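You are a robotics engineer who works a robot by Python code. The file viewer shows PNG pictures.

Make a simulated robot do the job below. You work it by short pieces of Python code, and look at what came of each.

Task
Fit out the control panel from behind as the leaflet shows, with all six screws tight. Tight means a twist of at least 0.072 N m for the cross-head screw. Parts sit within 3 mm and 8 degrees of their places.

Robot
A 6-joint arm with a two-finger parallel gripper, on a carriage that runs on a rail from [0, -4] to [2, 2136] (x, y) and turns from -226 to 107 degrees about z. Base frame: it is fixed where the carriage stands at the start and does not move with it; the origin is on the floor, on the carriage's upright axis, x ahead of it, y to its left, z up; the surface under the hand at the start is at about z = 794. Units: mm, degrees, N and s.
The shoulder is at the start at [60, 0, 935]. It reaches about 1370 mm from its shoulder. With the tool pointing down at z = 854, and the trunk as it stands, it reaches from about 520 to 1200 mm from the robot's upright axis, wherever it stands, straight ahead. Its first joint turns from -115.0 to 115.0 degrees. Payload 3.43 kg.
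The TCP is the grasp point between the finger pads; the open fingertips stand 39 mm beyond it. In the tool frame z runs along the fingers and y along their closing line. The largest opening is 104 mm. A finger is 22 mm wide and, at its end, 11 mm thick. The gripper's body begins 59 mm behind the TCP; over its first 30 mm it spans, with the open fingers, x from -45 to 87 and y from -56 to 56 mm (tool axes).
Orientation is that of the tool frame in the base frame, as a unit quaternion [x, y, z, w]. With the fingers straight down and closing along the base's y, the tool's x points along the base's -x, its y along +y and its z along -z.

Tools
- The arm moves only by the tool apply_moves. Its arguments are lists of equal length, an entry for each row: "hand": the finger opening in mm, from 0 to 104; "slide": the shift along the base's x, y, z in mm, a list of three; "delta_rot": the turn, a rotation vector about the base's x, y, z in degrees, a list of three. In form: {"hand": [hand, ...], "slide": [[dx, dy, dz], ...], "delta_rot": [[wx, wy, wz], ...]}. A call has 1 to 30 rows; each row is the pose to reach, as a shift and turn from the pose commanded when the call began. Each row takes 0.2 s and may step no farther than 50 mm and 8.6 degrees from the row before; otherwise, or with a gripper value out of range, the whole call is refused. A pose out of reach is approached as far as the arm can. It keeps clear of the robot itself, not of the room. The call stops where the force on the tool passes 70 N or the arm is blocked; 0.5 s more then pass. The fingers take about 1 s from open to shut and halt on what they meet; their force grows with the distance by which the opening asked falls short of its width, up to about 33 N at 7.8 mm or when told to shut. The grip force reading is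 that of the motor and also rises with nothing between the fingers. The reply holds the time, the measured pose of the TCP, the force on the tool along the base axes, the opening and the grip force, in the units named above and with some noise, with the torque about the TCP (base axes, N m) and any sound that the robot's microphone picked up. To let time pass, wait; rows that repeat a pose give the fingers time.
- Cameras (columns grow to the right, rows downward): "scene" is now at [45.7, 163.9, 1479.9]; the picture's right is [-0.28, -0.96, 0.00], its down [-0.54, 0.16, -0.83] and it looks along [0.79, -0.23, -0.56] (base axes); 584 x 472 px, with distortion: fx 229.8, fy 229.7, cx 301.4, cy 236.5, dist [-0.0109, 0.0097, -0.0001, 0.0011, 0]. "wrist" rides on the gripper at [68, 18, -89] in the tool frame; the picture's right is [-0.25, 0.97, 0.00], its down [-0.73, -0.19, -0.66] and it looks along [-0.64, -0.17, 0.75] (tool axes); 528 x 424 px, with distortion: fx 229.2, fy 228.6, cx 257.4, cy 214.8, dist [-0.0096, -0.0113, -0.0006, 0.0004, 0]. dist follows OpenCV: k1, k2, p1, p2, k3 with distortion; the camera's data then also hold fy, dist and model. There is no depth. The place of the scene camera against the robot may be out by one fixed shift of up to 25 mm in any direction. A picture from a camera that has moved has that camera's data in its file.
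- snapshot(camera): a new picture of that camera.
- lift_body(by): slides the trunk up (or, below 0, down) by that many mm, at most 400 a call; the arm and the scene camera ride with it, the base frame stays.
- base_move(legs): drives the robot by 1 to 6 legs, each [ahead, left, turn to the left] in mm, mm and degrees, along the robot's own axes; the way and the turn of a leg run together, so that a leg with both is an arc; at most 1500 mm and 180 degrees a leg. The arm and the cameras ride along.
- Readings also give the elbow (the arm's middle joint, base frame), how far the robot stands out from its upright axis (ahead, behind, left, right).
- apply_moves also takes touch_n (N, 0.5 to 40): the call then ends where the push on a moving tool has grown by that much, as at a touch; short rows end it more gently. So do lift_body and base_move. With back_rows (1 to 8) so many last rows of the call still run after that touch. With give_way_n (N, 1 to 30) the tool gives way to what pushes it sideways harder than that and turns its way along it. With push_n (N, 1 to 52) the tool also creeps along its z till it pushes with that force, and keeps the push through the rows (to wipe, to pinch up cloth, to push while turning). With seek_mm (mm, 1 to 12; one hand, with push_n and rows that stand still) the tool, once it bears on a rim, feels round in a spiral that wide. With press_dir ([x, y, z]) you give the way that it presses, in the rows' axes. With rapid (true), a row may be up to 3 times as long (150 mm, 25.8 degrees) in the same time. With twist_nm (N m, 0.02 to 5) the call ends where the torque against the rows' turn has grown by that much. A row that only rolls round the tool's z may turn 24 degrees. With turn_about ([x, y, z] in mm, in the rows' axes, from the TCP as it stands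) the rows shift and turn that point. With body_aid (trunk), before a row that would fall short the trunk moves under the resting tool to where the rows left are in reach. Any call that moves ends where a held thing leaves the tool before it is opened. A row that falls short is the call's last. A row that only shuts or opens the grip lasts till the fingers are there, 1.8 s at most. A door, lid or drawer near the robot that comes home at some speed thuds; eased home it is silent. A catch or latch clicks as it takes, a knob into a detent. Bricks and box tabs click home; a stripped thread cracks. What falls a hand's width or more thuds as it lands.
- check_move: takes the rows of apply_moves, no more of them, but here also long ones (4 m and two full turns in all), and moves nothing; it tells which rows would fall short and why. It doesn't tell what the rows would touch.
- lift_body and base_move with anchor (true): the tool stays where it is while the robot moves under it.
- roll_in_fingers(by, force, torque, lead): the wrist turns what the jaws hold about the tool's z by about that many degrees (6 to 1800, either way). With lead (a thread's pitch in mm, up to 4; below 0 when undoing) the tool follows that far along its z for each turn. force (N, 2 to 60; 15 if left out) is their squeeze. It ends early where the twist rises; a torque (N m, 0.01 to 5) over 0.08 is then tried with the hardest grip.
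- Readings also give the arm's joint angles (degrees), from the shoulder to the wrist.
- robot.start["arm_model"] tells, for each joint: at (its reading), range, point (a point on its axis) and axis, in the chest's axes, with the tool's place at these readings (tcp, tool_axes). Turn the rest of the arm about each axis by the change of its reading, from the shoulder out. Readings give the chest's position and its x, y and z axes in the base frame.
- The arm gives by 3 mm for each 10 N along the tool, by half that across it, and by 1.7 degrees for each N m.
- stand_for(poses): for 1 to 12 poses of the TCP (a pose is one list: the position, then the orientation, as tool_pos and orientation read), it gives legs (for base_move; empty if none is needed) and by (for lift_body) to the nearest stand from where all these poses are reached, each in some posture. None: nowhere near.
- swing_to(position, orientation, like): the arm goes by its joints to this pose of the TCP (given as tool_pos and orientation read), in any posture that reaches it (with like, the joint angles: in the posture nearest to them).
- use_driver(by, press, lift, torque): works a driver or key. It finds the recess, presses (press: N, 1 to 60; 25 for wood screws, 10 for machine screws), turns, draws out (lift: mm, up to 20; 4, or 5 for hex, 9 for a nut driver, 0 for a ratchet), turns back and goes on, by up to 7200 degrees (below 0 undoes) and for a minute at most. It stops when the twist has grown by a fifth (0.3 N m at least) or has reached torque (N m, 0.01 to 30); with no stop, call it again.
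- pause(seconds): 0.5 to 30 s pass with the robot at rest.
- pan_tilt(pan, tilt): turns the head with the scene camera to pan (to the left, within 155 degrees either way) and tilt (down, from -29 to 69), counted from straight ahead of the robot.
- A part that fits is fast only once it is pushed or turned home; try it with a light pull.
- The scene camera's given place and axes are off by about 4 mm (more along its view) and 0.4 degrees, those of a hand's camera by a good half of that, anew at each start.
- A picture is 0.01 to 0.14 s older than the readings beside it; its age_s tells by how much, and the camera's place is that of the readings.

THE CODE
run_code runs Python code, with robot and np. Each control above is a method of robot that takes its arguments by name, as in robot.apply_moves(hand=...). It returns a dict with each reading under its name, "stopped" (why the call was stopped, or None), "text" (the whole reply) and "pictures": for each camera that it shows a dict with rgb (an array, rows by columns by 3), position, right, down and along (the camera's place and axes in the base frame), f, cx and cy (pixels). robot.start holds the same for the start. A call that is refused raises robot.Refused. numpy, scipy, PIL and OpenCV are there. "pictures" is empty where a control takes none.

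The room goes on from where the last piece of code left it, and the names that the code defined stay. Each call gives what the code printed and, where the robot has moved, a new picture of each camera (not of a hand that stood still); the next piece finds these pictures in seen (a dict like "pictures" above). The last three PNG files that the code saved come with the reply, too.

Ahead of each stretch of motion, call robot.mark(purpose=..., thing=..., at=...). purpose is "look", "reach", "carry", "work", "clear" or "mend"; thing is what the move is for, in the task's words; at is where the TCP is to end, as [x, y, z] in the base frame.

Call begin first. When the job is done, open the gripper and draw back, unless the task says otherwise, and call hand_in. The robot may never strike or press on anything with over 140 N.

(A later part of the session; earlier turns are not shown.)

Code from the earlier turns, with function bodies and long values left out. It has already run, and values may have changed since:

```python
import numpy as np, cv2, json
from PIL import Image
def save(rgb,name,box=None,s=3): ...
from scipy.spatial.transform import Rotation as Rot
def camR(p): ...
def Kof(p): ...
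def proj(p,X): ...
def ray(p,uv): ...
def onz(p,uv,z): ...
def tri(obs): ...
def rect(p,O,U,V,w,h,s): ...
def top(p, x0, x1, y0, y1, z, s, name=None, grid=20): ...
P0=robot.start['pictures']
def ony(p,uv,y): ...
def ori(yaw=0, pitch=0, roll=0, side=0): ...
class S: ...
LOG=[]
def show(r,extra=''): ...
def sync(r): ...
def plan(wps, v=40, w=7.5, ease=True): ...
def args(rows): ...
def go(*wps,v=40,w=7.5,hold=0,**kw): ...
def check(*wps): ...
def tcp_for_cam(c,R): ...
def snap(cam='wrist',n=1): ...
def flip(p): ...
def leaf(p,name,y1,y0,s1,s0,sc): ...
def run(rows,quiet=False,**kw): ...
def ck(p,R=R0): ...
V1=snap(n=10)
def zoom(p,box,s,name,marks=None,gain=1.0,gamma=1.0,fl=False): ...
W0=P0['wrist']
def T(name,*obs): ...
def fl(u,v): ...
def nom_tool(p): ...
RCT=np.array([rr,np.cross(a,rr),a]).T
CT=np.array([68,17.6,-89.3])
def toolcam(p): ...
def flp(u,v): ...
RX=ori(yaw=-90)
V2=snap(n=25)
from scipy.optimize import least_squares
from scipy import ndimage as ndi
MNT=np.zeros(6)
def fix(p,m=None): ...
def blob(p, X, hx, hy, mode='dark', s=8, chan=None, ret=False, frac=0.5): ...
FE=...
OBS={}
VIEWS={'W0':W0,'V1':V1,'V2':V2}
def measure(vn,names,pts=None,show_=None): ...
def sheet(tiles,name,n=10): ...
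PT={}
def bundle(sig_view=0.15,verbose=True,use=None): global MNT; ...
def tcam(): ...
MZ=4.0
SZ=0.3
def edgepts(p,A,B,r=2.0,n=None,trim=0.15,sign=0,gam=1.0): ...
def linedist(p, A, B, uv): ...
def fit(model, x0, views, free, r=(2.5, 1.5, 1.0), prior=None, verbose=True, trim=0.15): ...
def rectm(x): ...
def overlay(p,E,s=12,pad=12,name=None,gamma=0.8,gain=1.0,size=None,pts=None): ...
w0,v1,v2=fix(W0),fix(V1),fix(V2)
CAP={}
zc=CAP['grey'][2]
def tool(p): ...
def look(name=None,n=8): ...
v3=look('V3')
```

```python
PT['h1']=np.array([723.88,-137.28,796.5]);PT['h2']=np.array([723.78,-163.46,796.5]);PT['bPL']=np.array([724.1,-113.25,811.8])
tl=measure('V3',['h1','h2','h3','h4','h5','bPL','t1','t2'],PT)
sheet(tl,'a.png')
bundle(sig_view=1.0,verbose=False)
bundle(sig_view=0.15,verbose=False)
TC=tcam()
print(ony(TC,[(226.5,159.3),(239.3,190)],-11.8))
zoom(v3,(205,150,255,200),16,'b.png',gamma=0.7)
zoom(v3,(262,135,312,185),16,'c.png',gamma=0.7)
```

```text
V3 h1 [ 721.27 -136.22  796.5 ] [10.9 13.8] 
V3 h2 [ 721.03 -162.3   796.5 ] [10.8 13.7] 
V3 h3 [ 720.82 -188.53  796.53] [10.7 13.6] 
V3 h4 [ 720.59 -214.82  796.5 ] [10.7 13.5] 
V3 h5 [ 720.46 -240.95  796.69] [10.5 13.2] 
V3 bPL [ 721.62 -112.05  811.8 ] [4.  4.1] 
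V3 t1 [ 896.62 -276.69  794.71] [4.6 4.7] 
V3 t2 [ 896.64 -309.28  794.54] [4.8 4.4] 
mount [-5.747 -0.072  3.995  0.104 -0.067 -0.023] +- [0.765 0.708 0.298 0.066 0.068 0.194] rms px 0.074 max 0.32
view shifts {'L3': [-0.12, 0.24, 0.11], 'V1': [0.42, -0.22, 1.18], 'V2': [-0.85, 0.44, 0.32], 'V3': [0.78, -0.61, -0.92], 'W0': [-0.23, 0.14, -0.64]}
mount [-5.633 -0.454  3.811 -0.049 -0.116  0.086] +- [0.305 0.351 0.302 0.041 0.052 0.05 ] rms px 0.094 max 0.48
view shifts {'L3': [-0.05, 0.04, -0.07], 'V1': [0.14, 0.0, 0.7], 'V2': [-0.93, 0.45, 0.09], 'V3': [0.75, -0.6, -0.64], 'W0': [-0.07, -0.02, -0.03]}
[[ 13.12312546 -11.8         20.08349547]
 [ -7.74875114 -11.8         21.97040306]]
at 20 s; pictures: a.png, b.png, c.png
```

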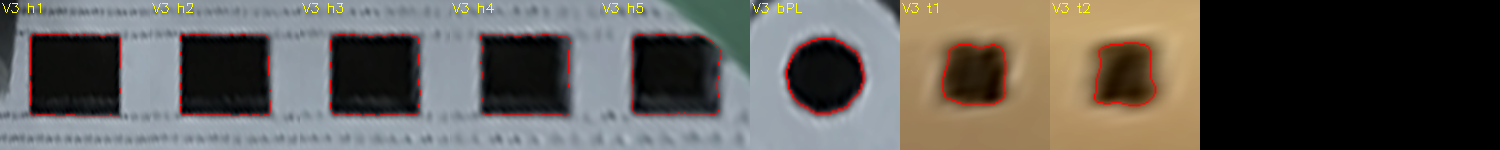

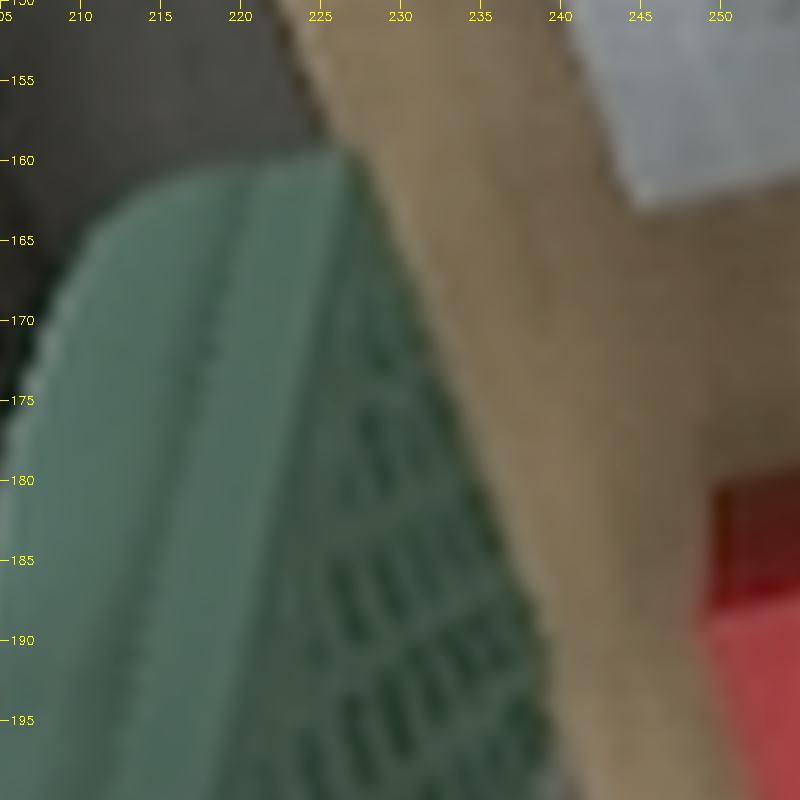

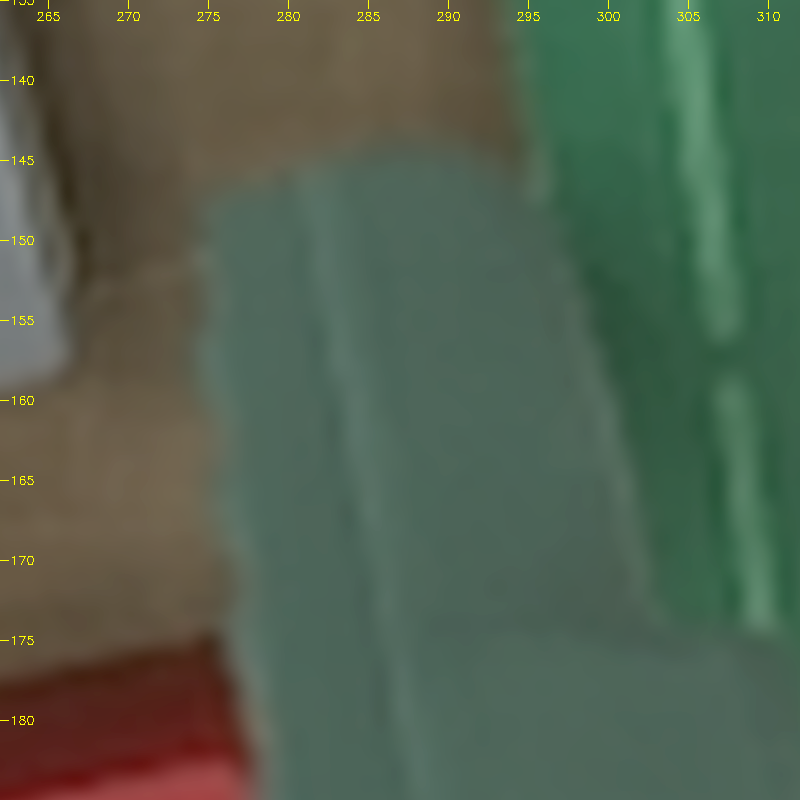

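```python
def onx(p,uv,x):
    d=ray(p,uv); t=(x-p['position'][0])/d[:,0]; return p['position']+d*t[:,None]
DV={}   # per-view pose correction: shift mm (base), turn deg (base, about the camera)
def adj(p,d):
    q=dict(p); q['position']=p['position']+d[:3]; q['right'],q['down'],q['along']=Rot.from_rotvec(d[3:],degrees=True).apply(camR(p)); return q
def view(vn): return adj(fix(VIEWS[vn]),DV.get(vn,np.zeros(6)))
def toolof(q):
    Rc=camR(q).T; Rm=Rot.from_rotvec(MNT[3:],degrees=True).as_matrix()@RCT
    U,_,Vt=np.linalg.svd(Rc@Rm.T); Rt=U@Vt
    return q['position']-Rt@(CT+MNT[:3]),Rot.from_matrix(Rt)
READ={'W0':robot.start,'V1':LOG[3],'L3':LOG[2],'V2':LOG[4],'V3':LOG[5]}
LEVEL=[['h1','h2','h3','h4','h5','h6','h7','hr'],['bRR','bRN','bLF','bLN'],['bPL','bPR'],['sF','sN'],['t1','t2','t3']]
def bundle(verbose=False,use=None):
    global MNT,TC
    obs=[(v,n,uv) for (v,n),uv in OBS.items() if use is None or v in use]
    cnt={}
    for v,n,uv in obs: cnt[n]=cnt.get(n,0)+1
    names=[n for n in cnt if cnt[n]>=2 or any(n in L for L in LEVEL)]; obs=[o for o in obs if o[1] in names]
    vs=sorted(set(o[0] for o in obs)); nv=len(vs)
    x0=np.r_[MNT,np.concatenate([DV.get(v,np.zeros(6)) for v in vs]),np.concatenate([PT.get(n,FE[n][0]) for n in names])]
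    pre={}
    for v in vs:
        raw=VIEWS[v]; t,Rt=nom_tool(raw); U,_,Vt=np.linalg.svd(camR(raw))
        o=[(names.index(n),uv) for vv,n,uv in obs if vv==v]
        rd=READ.get(v)
        dt=np.array(rd['tool_pos'])-t if rd else np.zeros(3); dr=(Rot.from_quat(rd['orientation'])*Rt.inv()).as_rotvec(degrees=True) if rd else np.zeros(3)
        pre[v]=(raw,t,Rt.as_matrix(),U@Vt,[i for i,_ in o],np.array([uv for _,uv in o]),dt,dr)
    LV=[[names.index(n) for n in L if n in names] for L in LEVEL]
    def res(x):
        m=x[:6]; dv=x[6:6+6*nv].reshape(-1,6); X=x[6+6*nv:].reshape(-1,3); out=[]; pri=[]
        Rm=Rot.from_rotvec(m[3:],degrees=True).as_matrix(); RD=Rot.from_rotvec(dv[:,3:],degrees=True).as_matrix()
        for i,v in enumerate(vs):
            raw,t,Rt,A,idx,uv,dt,dr=pre[v]
            p=dict(raw); p['position']=raw['position']+Rt@m[:3]+dv[i,:3]
            p['right'],p['down'],p['along']=A@(RD[i]@Rt@Rm@Rt.T).T
            out.append(((proj(p,X[idx])-uv)/0.12).ravel())
            pri+= [(dv[i,:3]-dt/2)/0.55,(dv[i,3:]-dr/2)/0.09]
        lv=[(X[L,2]-X[L,2].mean())/0.1 for L in LV if len(L)>1]
        return np.r_[np.concatenate(out),m[:2]/4,(m[2]-MZ)/SZ,m[3:]/0.4,np.concatenate(pri),np.concatenate(lv)]
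    s=least_squares(res,x0,loss='soft_l1',f_scale=2.5,x_scale='jac')
    MNT=s.x[:6].copy(); X=s.x[6+6*nv:].reshape(-1,3)
    for n,x in zip(names,X): PT[n]=x
    for v,d in zip(vs,s.x[6:6+6*nv].reshape(-1,6)): DV[v]=d
    cov=np.linalg.inv(s.jac.T@s.jac); e=res(s.x)[:2*len(obs)]*0.12; TC=tcam()
    print('mount',np.round(MNT,3),'+-',np.round(np.sqrt(np.diag(cov))[:6],3),'rms px',np.sqrt(np.mean(e**2)).round(3),'max',np.abs(e).max().round(2))
    if verbose:
        for v in vs: print(v,np.round(DV[v],2),'tool',np.round(toolof(view(v))[0],2),np.round(toolof(view(v))[1].apply([0,0,1]),4))
        for n in names:
            if not n.startswith('lf'): print(n,np.round(PT[n],2),cnt[n])
bundle(True)
for w,(a_,b_) in {104.1:((167.3,162.5),(346.8,118)),61.5:((196.6,161),(309.6,132.8)),23.6:((226.7,159.2),(274.3,147.3))}.items():
    for x in (10,11,12):
        q=onx(TC,[a_,b_],x); print(w,x,np.round(q[:,1:],2).tolist(),'gap',round(q[1,1]-q[0,1],2),'mid',round((q[1,1]+q[0,1])/2,2))
```

```text
mount [-5.549 -0.642  3.946  0.035  0.034 -0.162] +- [0.447 0.437 0.298 0.068 0.078 0.138] rms px 0.059 max 0.21
L3 [-0.21  0.36 -0.26  0.03  0.02  0.07] tool [ 950.7  -305.17  930.75] [ 0.6036 -0.0024 -0.7973]
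V1 [ 0.5   0.27  0.53 -0.   -0.13 -0.07] tool [ 765.69 -405.47  934.2 ] [ 0.004   0.0023 -1.    ]
V2 [-0.61  0.29 -0.32 -0.01  0.05  0.05] tool [ 748.29 -291.34  884.9 ] [-0.0016 -0.0014 -1.    ]
V3 [ 1.12 -0.42 -1.5  -0.03  0.09  0.  ] tool [ 799.14 -200.97  845.6 ] [-0.0045 -0.0017 -1.    ]
W0 [-0.11  0.23 -0.49  0.04  0.01  0.02] tool [ 702.78  -98.73 1050.29] [-2.e-04  6.e-04 -1.e+00]
h1 [ 722.43 -136.56  795.57] 2
h2 [ 722.44 -162.56  795.6 ] 2
h3 [ 722.44 -188.68  795.59] 3
h4 [ 722.45 -214.77  795.59] 3
h5 [ 722.51 -240.86  795.62] 4
h6 [ 722.55 -266.86  795.61] 3
h7 [ 722.65 -294.87  795.56] 3
hr [ 722.54 -365.09  795.65] 3
bRR [ 742.83 -452.05  804.  ] 3
bRN [ 662.69 -412.08  803.99] 2
bLF [742.53 -81.39 803.99] 1
bLN [662.13 -41.49 803.99] 1
bPR [ 722.68 -321.    810.83] 3
bPL [ 722.59 -112.5   810.81] 2
sF [ 739.82 -365.1   810.97] 3
sN [ 705.86 -365.16  811.02] 3
t1 [ 898.12 -275.65  792.74] 4
t2 [ 898.16 -307.83  792.7 ] 4
t3 [ 898.12 -362.4   792.72] 1
104.1 10 [[-54.48, 43.01], [53.38, 42.69]] gap 107.87 mid -0.55
104.1 11 [[-53.12, 40.56], [52.69, 40.25]] gap 105.81 mid -0.22
104.1 12 [[-51.76, 38.12], [51.99, 37.81]] gap 103.75 mid 0.12
61.5 10 [[-32.94, 34.67], [32.01, 35.31]] gap 64.95 mid -0.46
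61.5 11 [[-31.99, 32.39], [31.72, 33.01]] gap 63.71 mid -0.13
61.5 12 [[-31.04, 30.1], [31.43, 30.71]] gap 62.47 mid 0.2
23.6 10 [[-13.8, 27.6], [12.43, 28.11]] gap 26.23 mid -0.69
23.6 11 [[-13.21, 25.44], [12.51, 25.94]] gap 25.73 mid -0.35
23.6 12 [[-12.63, 23.29], [12.6, 23.78]] gap 25.23 mid -0.01
at 20 s; pictures: none, as the robot has not moved
```

```python
MZ=3.0; bundle(True)
def tip(w): return 39.4-0.183*(104.1-w)
w0,v1,v2,v3=[view(v) for v in ('W0','V1','V2','V3')]
CAP['grey']=fit(rectm,[798,-195.3,804,0,13.7,16.7],[(v1,None),(w0,None),(v3,None)],range(6))
CAP['blue2']=fit(rectm,[798,-158.3,804,0,13.7,16.7],[(v1,None),(w0,None),(v3,None)],range(6))
CAP['red']=fit(rectm,[798,-232,804,0,19.6,19.6],[(v1,[2,3]),(w0,None),(v2,[0,1,2]),(v3,[2,3])],range(6))
zc=CAP['grey'][2]
CAP['yellow']=fit(rectm,[798,-269,zc,0,13.7,16.7],[(v2,None)],[0,1,3,4,5])
CAP['green']=fit(rectm,[798,-121,zc,0,13.7,16.7],[(w0,None)],[0,1])
CAP['blue1']=fit(rectm,[798,-46.5,zc,0,13.7,16.7],[(w0,None)],[0,1])
g=fit(rectm,CAP['grey'],[(v3,None)],[0,1,3,4,5])
print(toolof(v3)[0],S.p)
sheet([overlay(v3,rectm(g),size=400,pad=8),overlay(v3,rectm(CAP['blue2']),size=400,pad=8)],'a.png',2)
```

```text
mount [-5.62  -0.761  2.969  0.042  0.041 -0.187] +- [0.445 0.435 0.297 0.068 0.077 0.138] rms px 0.059 max 0.21
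L3 [-0.12  0.3  -0.14  0.02  0.    0.07] tool [ 950.79 -305.24  930.89] [ 0.6038 -0.0025 -0.7971]
V1 [ 0.46  0.35  0.5   0.01 -0.12 -0.07] tool [ 765.64 -405.38  934.16] [ 0.0038  0.0025 -1.    ]
V2 [-0.56  0.3  -0.35 -0.02  0.05  0.05] tool [ 748.33 -291.34  884.88] [-0.0017 -0.0015 -1.    ]
V3 [ 1.11 -0.42 -1.51 -0.03  0.09  0.  ] tool [ 799.12 -200.97  845.59] [-0.0046 -0.0018 -1.    ]
W0 [-0.19  0.21 -0.54  0.05  0.02  0.02] tool [ 702.67  -98.74 1050.23] [-3.e-04  7.e-04 -1.e+00]
h1 [ 722.3  -136.66  796.58] 2
h2 [ 722.32 -162.65  796.61] 2
h3 [ 722.34 -188.76  796.61] 3
h4 [ 722.35 -214.85  796.6 ] 3
h5 [ 722.43 -240.93  796.64] 4
h6 [ 722.48 -266.92  796.62] 3
h7 [ 722.59 -294.92  796.58] 3
hr [ 722.51 -365.12  796.66] 3
bRR [ 742.84 -452.04  805.01] 3
bRN [ 662.7  -412.14  805.  ] 2
bLF [742.38 -81.49 805.  ] 1
bLN [661.99 -41.64 805.  ] 1
bPR [ 722.64 -321.04  811.84] 3
bPL [ 722.45 -112.61  811.82] 2
sF [ 739.8  -365.11  811.97] 3
sN [ 705.85 -365.19  812.03] 3
t1 [ 898.   -275.62  793.72] 4
t2 [ 898.05 -307.79  793.67] 4
t3 [ 898.03 -362.35  793.7 ] 1
fit [797.63, -194.79, 804.43, 0.68, 13.71, 16.79] rms 0.15 n 132
fit [797.72, -157.76, 804.42, 0.58, 13.55, 16.63] rms 0.21 n 155
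fit [797.77, -231.77, 804.52, 0.57, 19.56, 19.72] rms 0.19 n 181
fit [797.74, -268.89, 804.43, 0.11, 13.62, 16.74] rms 0.07 n 70
fit [797.36, -120.39, 804.43, 0.0, 13.7, 16.7] rms 0.2 n 24
fit [797.31, -46.22, 804.43, 0.0, 13.7, 16.7] rms 0.09 n 26
fit [797.68, -194.8, 804.43, 0.61, 13.7, 16.8] rms 0.09 n 68
[ 799.12188073 -200.97439918  845.58545425] [ 798.2 -200.5  845. ]
at 20 s; pictures: a.png
```

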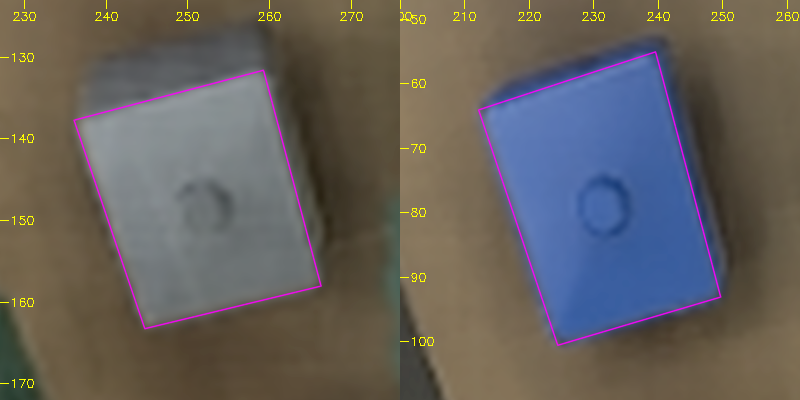

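```python
S.off=toolof(v3)[0]-S.p   # true minus commanded
def C(p): return np.array(p,float)-S.off
robot.mark(purpose='reach',thing='grey key cap',at=[797.7,-199.3,820.5])
g=np.array([797.7,-199.3,820.5])
r=go((C(g+[0,0,12]),RX,19.5),(C(g),RX,19.5,7))
r=go((None,None,7))
q=look('G1')
zoom(q,(200,110,320,230),8,'a.png',gamma=0.7)
```

```text
t 20.7 pos [796.8, -200.7, 818.6] cmd [ 796.8 -198.8  819.9] rot err [-0.24  0.24 -0.  ] F [0.8, 0.7, -0.2] M [-0.03, 0.02, 0.04] w 19.1 gf 0.0 stop None
    joints allow a turn about the tool's z of: [110.0, -230.0]
 t 21.5 pos [796.8, -200.7, 818.2] cmd [ 796.8 -198.8  819.9] rot err [-0.24  0.24 -0.  ] F [-0.4, -0.3, 0.3] M [0.0, 0.02, -0.01] w 13.9 gf 22.1 stop None
    mean force: [-0.14, 0.26, -0.06] | joints allow a turn about the tool's z of: [110.0, -230.0]
tool [ 797.42 -199.95  819.15] off cmd [ 0.64 -1.13 -0.76] rot off [-0.09  0.15  0.05]
at 22 s; pictures: scene, wrist, a.png
```

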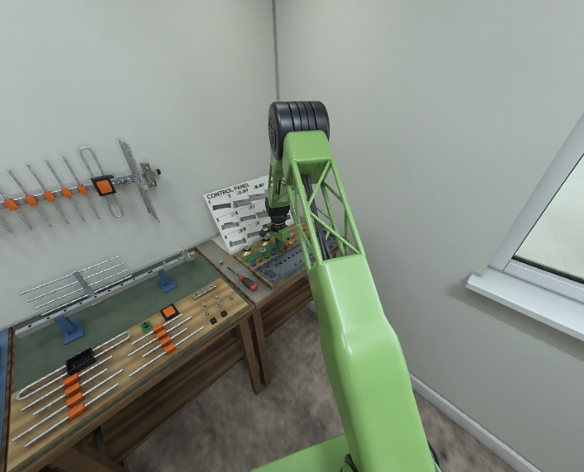

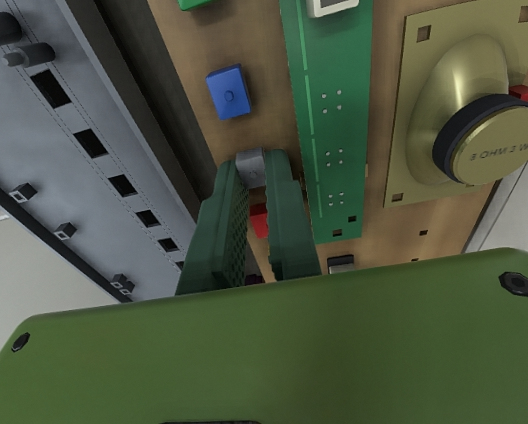

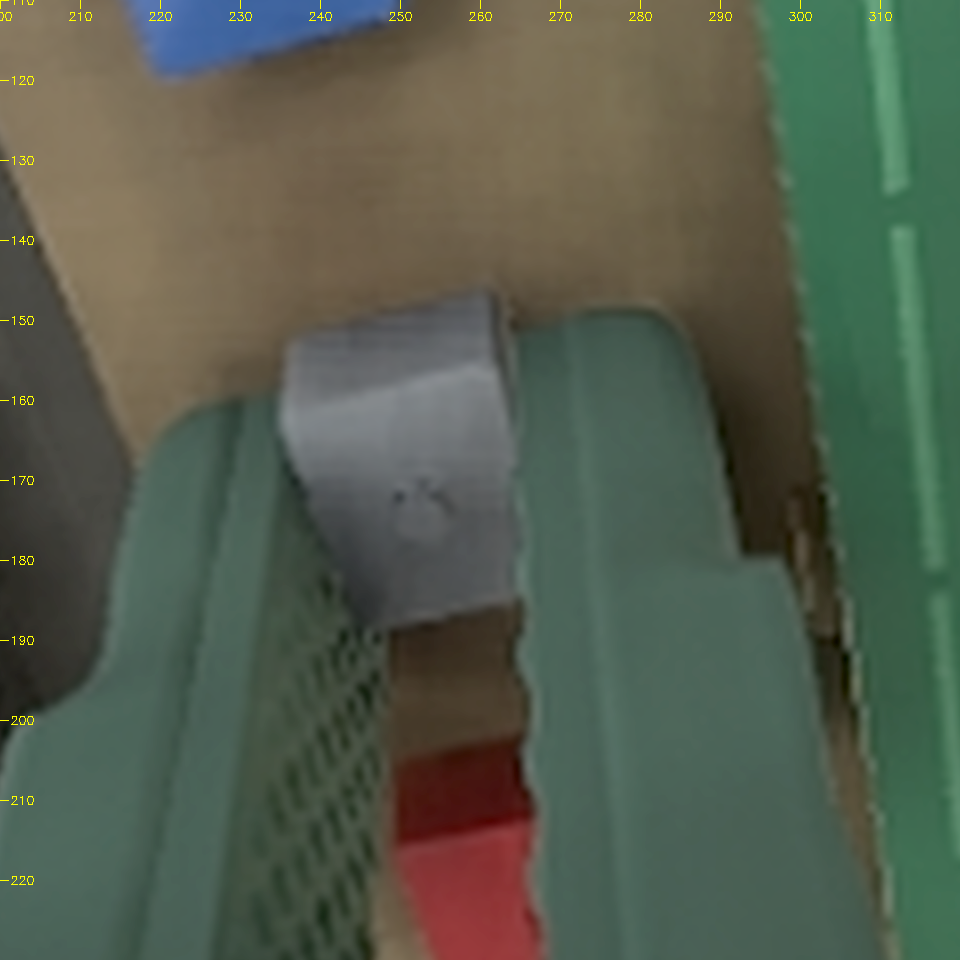

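```python
SIZE={**{f'h{i}':(10.7,13.7) for i in range(1,7)},'h7':(8.7,17.6),'hr':(16.5,16.5),**{b:(3.8,3.8) for b in ('bRR','bRN','bLF','bLN','bPL','bPR','sF','sN')},'t1':(4.5,4.5),'t2':(4.5,4.5),'t3':(4.5,4.5)}
GONE=set()
def locate(vn,extra=(),sheetname=None,skip=()):
    READ.setdefault(vn,S.last)
    raw=VIEWS[vn]; p0=fix(raw); t,Rt=nom_tool(raw); rd=READ[vn]
    dt=np.array(rd['tool_pos'])-t; dr=(Rot.from_quat(rd['orientation'])*Rt.inv()).as_rotvec(degrees=True)
    d=np.r_[dt/2,dr/2]; tiles=[]
    for it in range(2):
        p=adj(p0,d); got=[]; tiles=[]
        for n in SIZE:
            if n in GONE or n in skip or n not in PT: continue
            X=PT[n].copy(); u=proj(p,X)[0]
            if not(8<u[0]<520 and 8<u[1]<300): continue
            hx,hy=FE[n][1:]
            try:
                for k in range(2): Cc,sz,edge,im,m=blob(p,X,hx,hy,ret=True); X=Cc
            except Exception: continue
            cor=proj(p,PT[n]+np.array([[a*hx,b*hy,0] for a in(-1,1) for b in(-1,1)])*0.8)
            inside=(cor.min()>0) and cor[:,0].max()<527
            f=im.reshape(-1,3); green=np.mean((f[:,1]>f[:,0]*1.2)&(f[:,1]>f[:,2]*1.05)&(f[:,1]>25))
            ok=(not edge) and inside and np.abs(np.array(sz)-SIZE[n]).max()<0.65 and np.linalg.norm(Cc-PT[n])<(3.5 if it==0 else 1.0) and (green<0.03 or n.startswith('q'))
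            if ok:
                got.append((n,proj(p,Cc)[0]))
                tt=np.clip(im*1.4,0,255).astype(np.uint8).copy(); cs,_=cv2.findContours(m.astype(np.uint8),cv2.RETR_EXTERNAL,cv2.CHAIN_APPROX_NONE); cv2.drawContours(tt,cs,-1,(255,0,0),1)
                tt=cv2.resize(tt,(150,150)); cv2.putText(tt,n,(2,12),0,0.45,(255,255,0),1); tiles.append(tt)
        X=np.array([PT[n] for n,_ in got]+[e[0] for e in extra]).reshape(-1,3); U=np.array([u for _,u in got]+[e[1] for e in extra]).reshape(-1,2)
        def res(d): return np.r_[((proj(adj(p0,d),X)-U)/0.15).ravel() if len(X) else [],(d[:3]-dt/2)/0.55,(d[3:]-dr/2)/0.09]
        s=least_squares(res,d,loss='soft_l1',f_scale=2.5); d=s.x
    DV[vn]=d
    for n,u in got: OBS[(vn,n)]=u
    q=view(vn); t,R=toolof(q); e=res(d)[:2*len(X)]*0.15
    S.t,S.Rm=t,R; S.off=t-S.p; S.roff=R*S.R.inv()
    print(vn,'feat',[n for n,_ in got],'rms',np.sqrt(np.mean(e**2)).round(2) if len(e) else None,'tool',np.round(t,2),'off',np.round(S.off,2),'rot off',np.round(S.roff.as_rotvec(degrees=True),2))
    if sheetname and tiles: sheet(tiles,sheetname)
    return q
def look(name,n=8,**kw):
    p=snap(n=n); p.pop('all'); VIEWS[name]=p; READ[name]=S.last
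    return locate(name,**kw)
q=locate('G1')
g=fit(rectm,CAP['grey'],[(q,[1,3])],[1,3,5])
def intool(X): return S.Rm.inv().apply(np.array(X)-S.t)
held=intool(g[:3]); print('cap top centre in tool',held)
sheet([overlay(q,rectm(g),size=500,pad=10)],'a.png',1)
robot.mark(purpose='carry',thing='grey key cap',at=[722.3,-141.5,822])
h=PT['h1']; 
tgt=np.array([h[0],h[1],796.6+10.7+6+5])-RX.apply(held*[1,0,1])
print(tgt)
p=S.p.copy()
r=go((p+[0,0,10],RX,7,10),(p+[-3,2,36],RX,7),(C(tgt)*[1,1,0]+[6,-4,p[2]+38],RX,7),(C(tgt),RX,7,15),v=35)
q=look('P1')
zoom(q,(200,110,320,230),8,'b.png',gamma=0.7)
```

```text
G1 feat ['h1', 'h2', 'h3', 'h4', 'h5', 't1'] rms 0.05 tool [ 798.22 -199.79  818.88] off [ 1.44 -0.96 -1.04] rot off [-0.11  0.19  0.04]
fit [797.63, -194.81, 804.43, 1.55, 13.71, 16.91] rms 0.08 n 37
cap top centre in tool [ 5.00319556 -0.54077237 14.43968579]
[ 722.30010234 -141.66343038  832.73968579]
 t 23.4 pos [722.4, -140.9, 832.2] cmd [ 720.9 -140.7  833.8] rot err [-0.24  0.24 -0.  ] F [-0.2, 0.4, -0.7] M [0.03, 0.01, -0.02] w 13.9 gf 21.9 stop None
    joints allow a turn about the tool's z of: [110.0, -230.0]
P1 feat ['bLF', 'bPL'] rms 0.05 tool [ 722.01 -141.19  833.03] off [ 1.15 -0.49 -0.75] rot off [-0.14  0.23  0.1 ]
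at 23 s; pictures: scene, wrist, a.png, b.png
```

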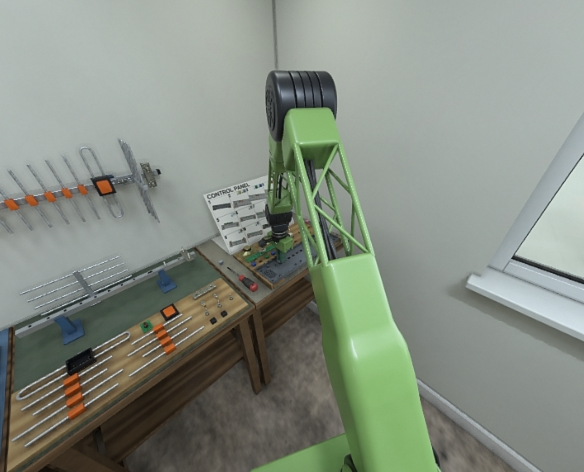

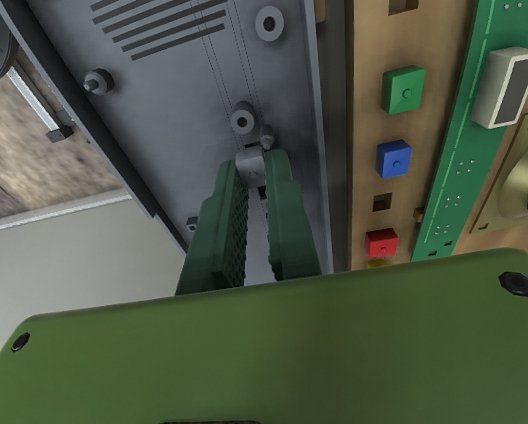

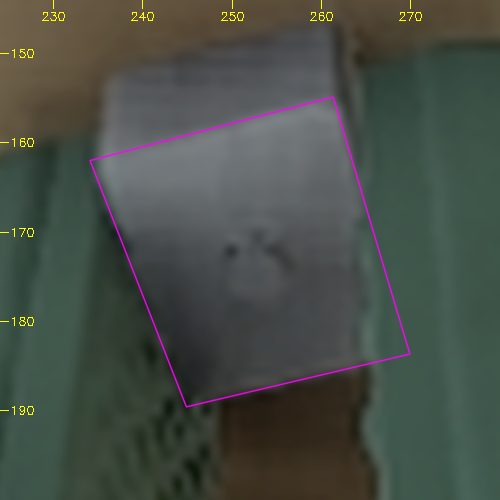

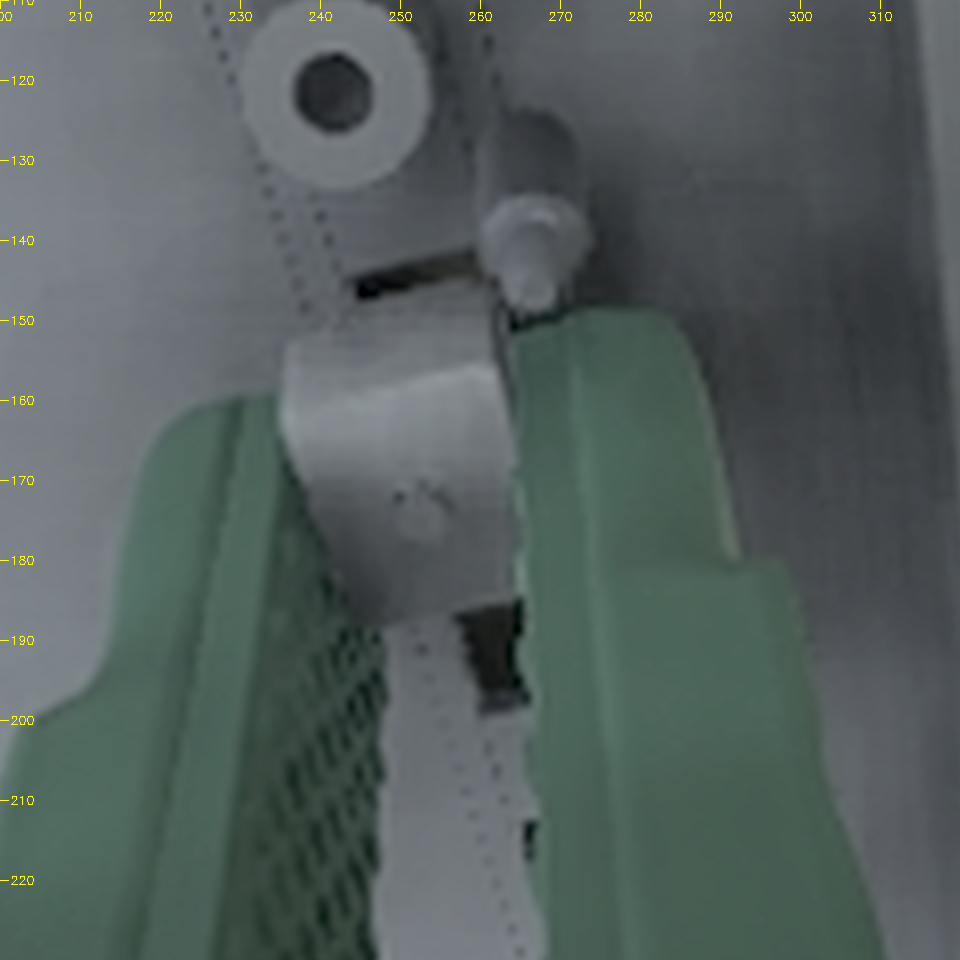

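```python
held=np.array([5.0,-0.35,14.44])
def aim(Xw,held,R=None):
    # commanded TCP that puts the held point at Xw
    R=S.R if R is None else R
    return np.array(Xw,float)-(S.roff*R).apply(held)-S.off
robot.mark(purpose='carry',thing='grey key cap',at=[722.7,-141.7,821.8])
e=aim([*PT['h1'][:2],796.6+10.7],held); print(e,S.p)
r=go((e+[0,0,8],None,None,4),(e+[0,0,-0.8],None,None,2),touch_n=4)
q=look('P1b')
print('cap top z',(S.t+S.Rm.apply(held)).round(2))
zoom(q,(200,110,320,230),8,'b.png',gamma=0.7)
```

```text
[ 721.56110097 -141.13569511  822.50222593] [ 720.85887101 -140.70279484  833.77745281]
 t 25.0 pos [722.6, -141.0, 821.7] cmd [ 721.6 -141.1  821.7] rot err [-0.24  0.24 -0.  ] F [-0.4, 0.2, 0.4] M [0.0, 0.02, 0.0] w 13.9 gf 22.0 stop None
    joints allow a turn about the tool's z of: [110.0, -230.0]
P1b feat ['bLF', 'bPL'] rms 0.05 tool [ 722.63 -141.87  821.72] off [ 1.07 -0.73  0.02] rot off [-0.17  0.23  0.07]
cap top z [ 722.22 -136.91  807.26]
at 25 s; pictures: scene, wrist, b.png
```

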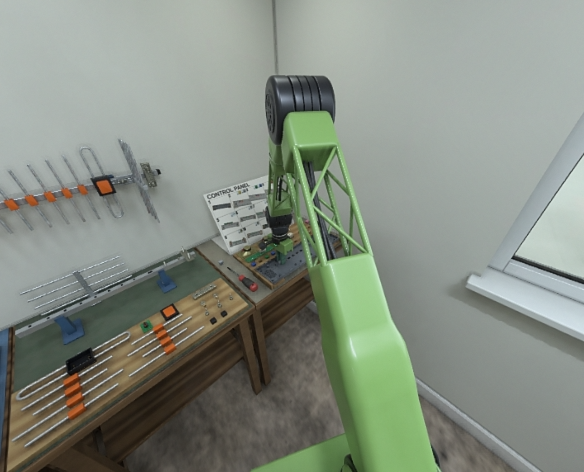

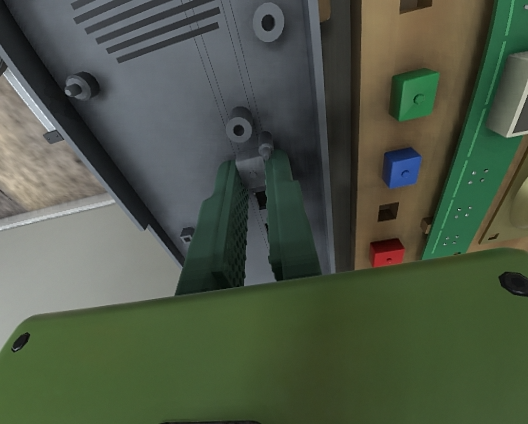

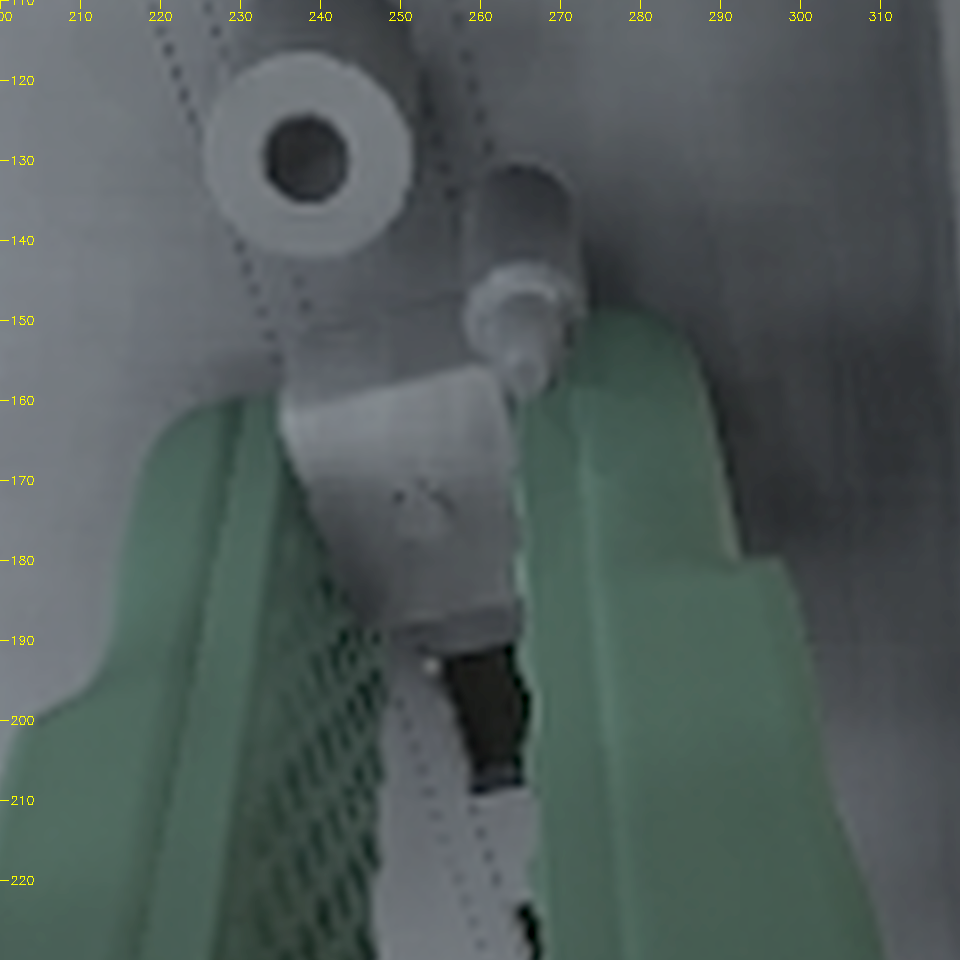

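```python
r=go((S.p+[0,0,-1.2],None,None,1),touch_n=3,hold=1)
robot.mark(purpose='clear',thing='grey key cap',at=[722.6,-141.8,865])
GONE.add('h1')
r=go((S.p+[0,0,0.8],None,20))
r=go((S.p+[0,0,12],None,20,12),(S.p+[8,4,45],None,24))
sc=snap('scene',6)
zoom(sc,(130,200,280,320),9,'a.png')
zoom(P0['scene'],(190,205,310,300),9,'b.png')
print(onz(w0,[(359,190.6),(369,188.6),(368.2,195),(359.3,196.7),(363,193)],797))
```

```text
t 26.1 pos [722.5, -140.7, 821.7] cmd [ 722.5 -140.7  821.7] rot err [0. 0. 0.] F [1.1, -0.7, 0.7] M [0.0, -0.01, 0.0] w 13.9 gf 22.0 stop stopped in row 3: the force on the tool changed by as much as was asked; the commanded pose now lies on the row's line, as far along as the tool got
    joints allow a turn about the tool's z of: [110.0, -230.0] | stopped in row 3: the force on the tool changed by as much as was asked; the commanded pose now lies on the row's line, as far along as the tool got
 t 26.6 pos [722.2, -142.6, 822.6] cmd [ 722.5 -140.7  822.5] rot err [0. 0. 0.] F [0.5, 0.0, 0.0] M [0.01, 0.03, -0.02] w 19.9 gf 0.0 stop None
    joints allow a turn about the tool's z of: [110.0, -230.0]
 t 27.5 pos [730.0, -136.9, 866.7] cmd [ 730.5 -136.7  867.5] rot err [0. 0. 0.] F [-0.1, -0.2, -0.2] M [-0.01, -0.01, 0.06] w 24.0 gf 0.0 stop None
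    joints allow a turn about the tool's z of: [110.0, -230.0]
[[915.90932854  35.76389468 797.        ]
 [915.84973273  53.0468151  797.        ]
 [930.31578072  52.46229554 797.        ]
 [930.26427582  36.73495939 797.        ]
 [923.24756842  43.00335064 797.        ]]
at 27 s; pictures: scene, wrist, a.png, b.png
```

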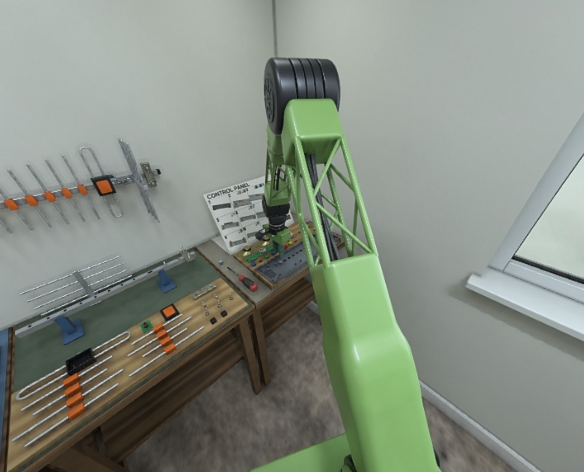

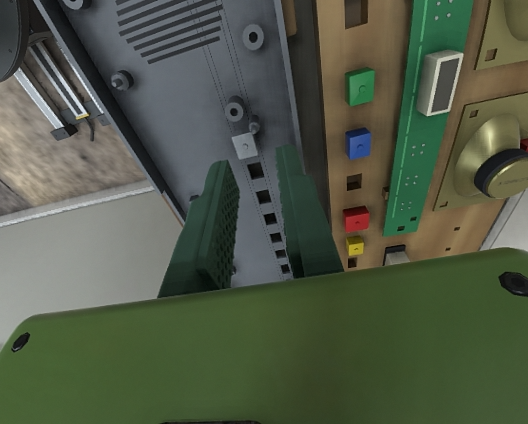

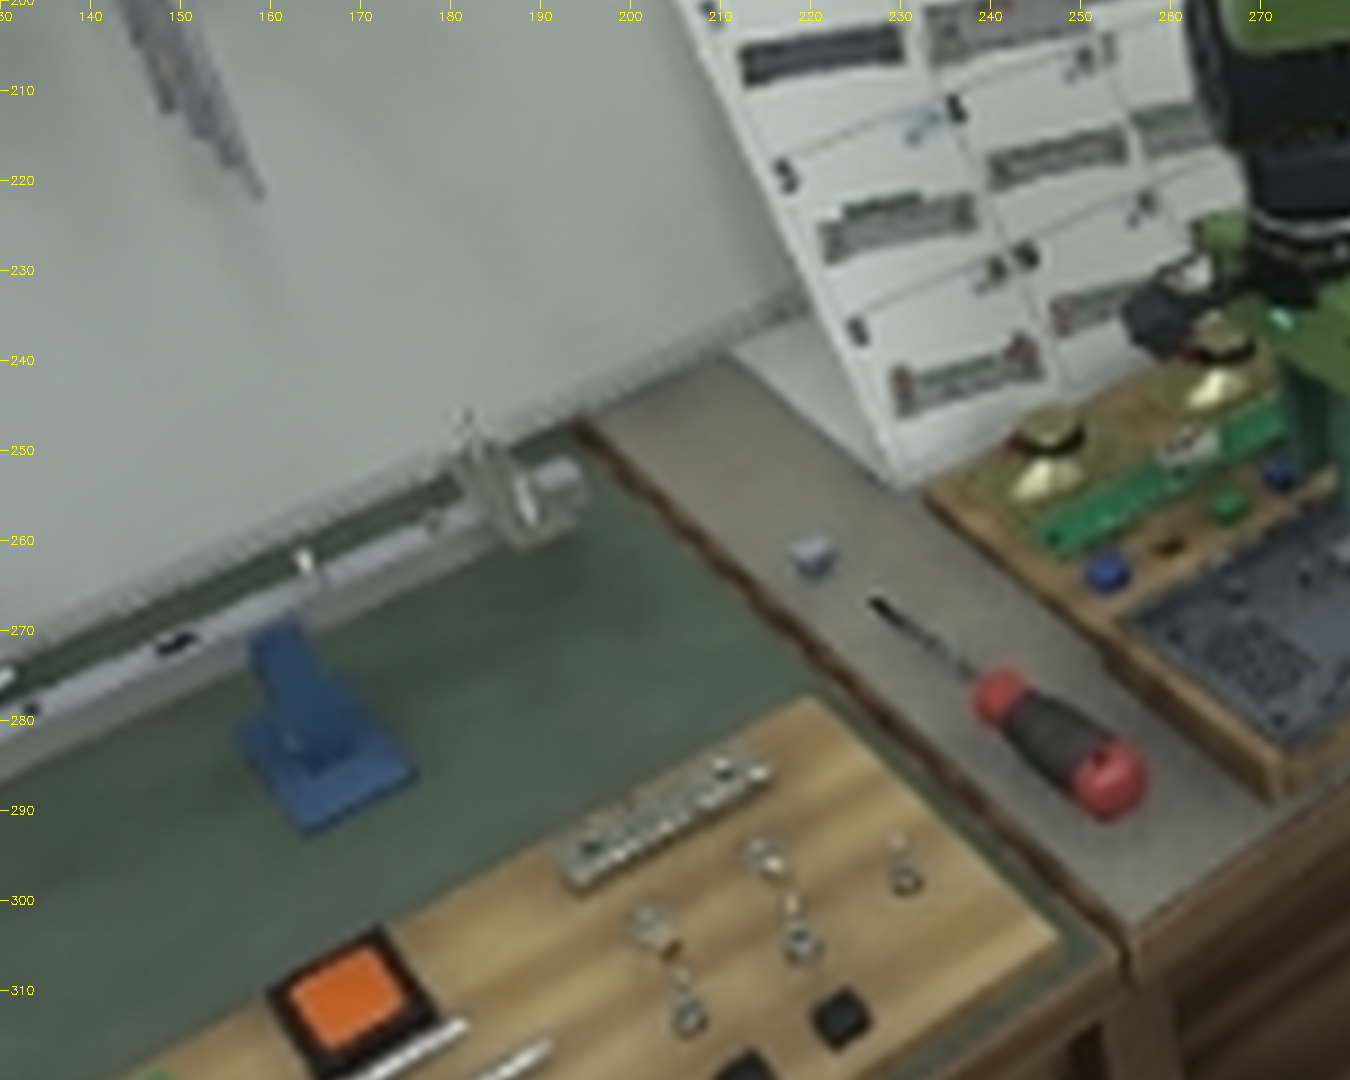

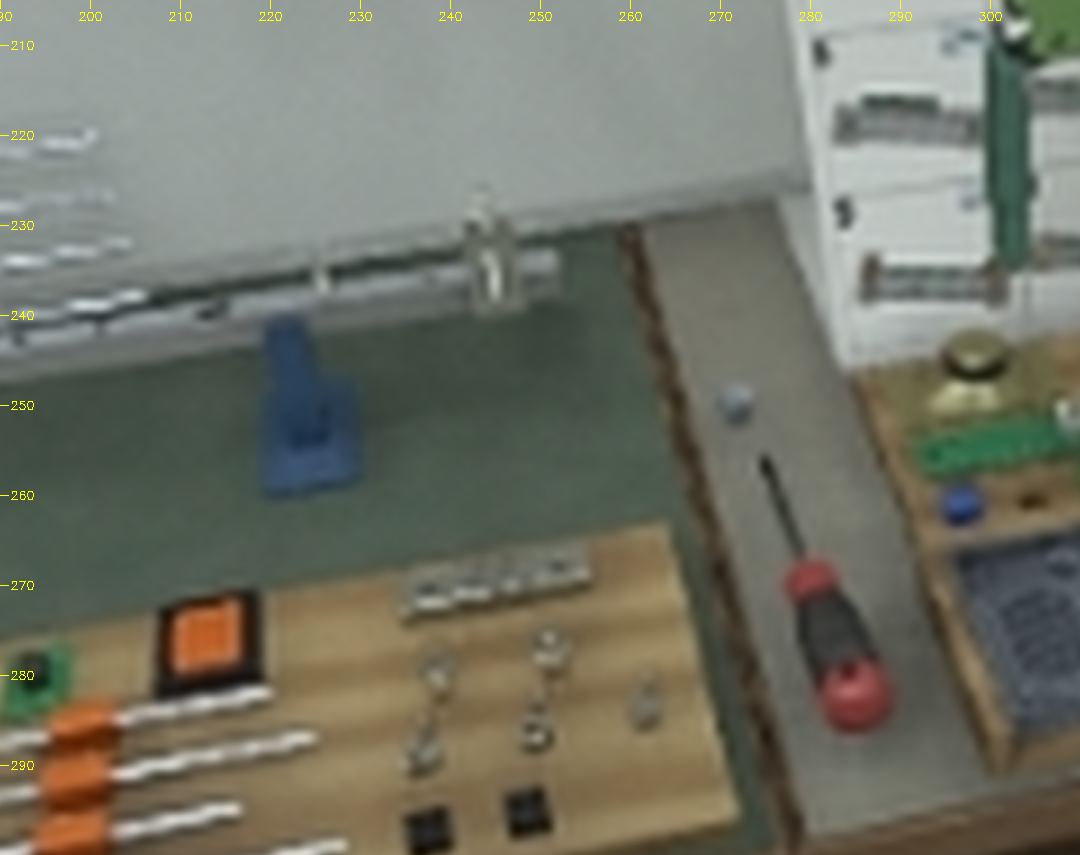

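```python
S.R=RX; S.p=S.p-np.array([0.94,0.44,0.7])
def run(rows,quiet=False,**kw):
    while rows:
        ch,rows=rows[:30],rows[30:]
        r=robot.apply_moves(**args(ch),**kw); S.last=r; LOG.append(r)
        if 'push_n' in kw or 'give_way_n' in kw or 'out of reach' in r['text']:
            S.p=np.array(r['tool_pos'])-S.off; 
            if 'push_n' in kw and 'give_way_n' not in kw: S.R=ch[-1][1]
            else: S.R=S.roff.inv()*Rot.from_quat(r['orientation'])
            S.h=ch[-1][2]; rows=[]
        elif r['stopped']:
            pts=[(S.p,S.R,S.h)]+ch; m=np.array(r['tool_pos'])-S.off; Rm=S.roff.inv()*Rot.from_quat(r['orientation']); best=None
            for (a,Ra,ha),(b,Rb,hb) in zip(pts[:-1],pts[1:]):
                for s in np.linspace(0,1,21):
                    R=Rot.from_rotvec((Rb*Ra.inv()).as_rotvec()*s)*Ra; c=np.linalg.norm(a+(b-a)*s-m)+np.degrees((R*Rm.inv()).magnitude())
                    if best is None or c<best[0]: best=(c,a+(b-a)*s,R,hb)
            S.p,S.R,S.h=best[1:]; rows=[]
        else: S.p,S.R,S.h=ch[-1]
    if not quiet: show(r)
    return r
def show(r,extra=''):
    print(extra,'t',r['t'],'pos',r['tool_pos'],'cmd',np.round(S.p,1),'F',r['wrist_force'],'M',r['moment'],'w',r['grip_width'],'gf',r['gripper_force'])
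    t=[l for l in r['text'].split('\n') if not any(l.startswith(k) for k in ('t:','tool_pos','orientation','wrist_force','moment','grip_width','gripper_force','joint angles','elbow','trunk','robot x','stands out','chest','head pan','joints allow'))]
    if t: print('   ',' | '.join(t))
T('boom end',(sc,(194,252)),(P0['scene'],(251.5,234)))
T('cap',(sc,(220.3,261)),(P0['scene'],(272,249)))
T('driver tip',(sc,(226.7,266.5)),(P0['scene'],(275,255.7)))
T('driver butt',(sc,(255,288)),(P0['scene'],(285.5,283.5)))
check(([923,39,850],RX,24),([923,39,812],RX,24))
q=look('A1')
```

```text
boom end [958.9 137.5 892.6] [[np.float64(0.1), np.float64(0.2)], [np.float64(0.0), np.float64(-0.2)]]
cap [926.1  53.4 812. ] [[np.float64(0.1), np.float64(0.3)], [np.float64(0.0), np.float64(-0.3)]]
driver tip [886.3  47.2 800.4] [[np.float64(0.1), np.float64(0.3)], [np.float64(0.0), np.float64(-0.3)]]
driver butt [678.9  44.  819.6] [[np.float64(0.0), np.float64(0.1)], [np.float64(0.0), np.float64(-0.1)]]
every row is in reach
A1 feat ['h2', 'h3', 'h4', 'bLF', 'bPL', 't1', 't2'] rms 0.09 tool [ 730.18 -137.06  867.39] off [0.62 0.08 0.59] rot off [-0.18  0.21  0.05]
at 27 s; pictures: scene, wrist
```

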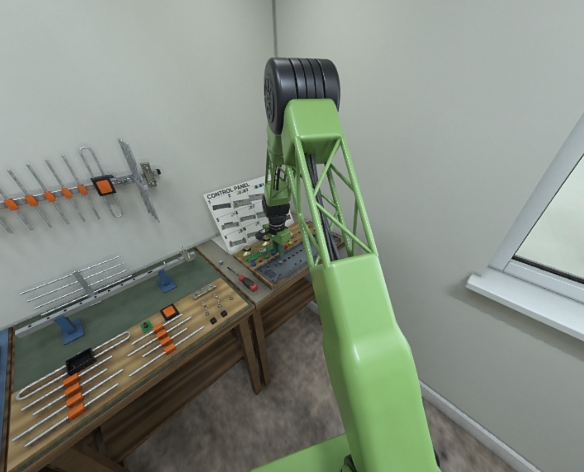

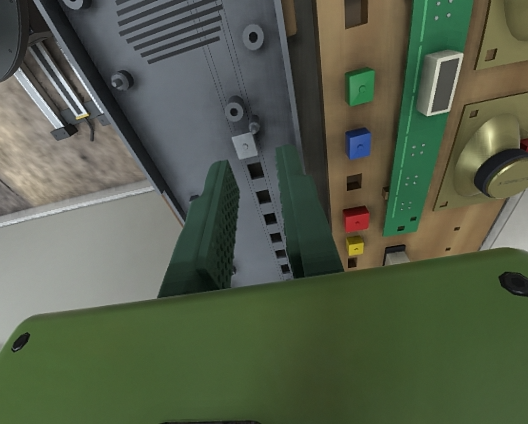

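```python
RT=ori(yaw=-90); RT=Rot.from_euler('x',10,degrees=True)*RX
print(RT.apply([0,0,1]))
robot.mark(purpose='reach',thing='loose grey key cap',at=[923,36,813])
r=go(([905,15,866],RT,26),([922.5,34,842],RT,26),v=45)
q=look('G2a')
sc=snap('scene',4)
zoom(sc,(170,190,260,280),10,'a.png')
zoom(q,(190,100,310,220),8,'b.png',gamma=0.8)
```

```text
[-1.38777878e-17  1.73648178e-01 -9.84807753e-01]
 t 29.7 pos [925.2, 33.8, 841.5] cmd [922.5  34.  842. ] F [0.1, -0.3, 0.3] M [0.01, 0.02, -0.01] w 26.3 gf 0.2
G2a feat ['bLN'] rms 0.01 tool [923.85  33.25 841.7 ] off [ 1.35 -0.75 -0.3 ] rot off [0.01 0.33 0.08]
at 30 s; pictures: scene, wrist, a.png, b.png
```

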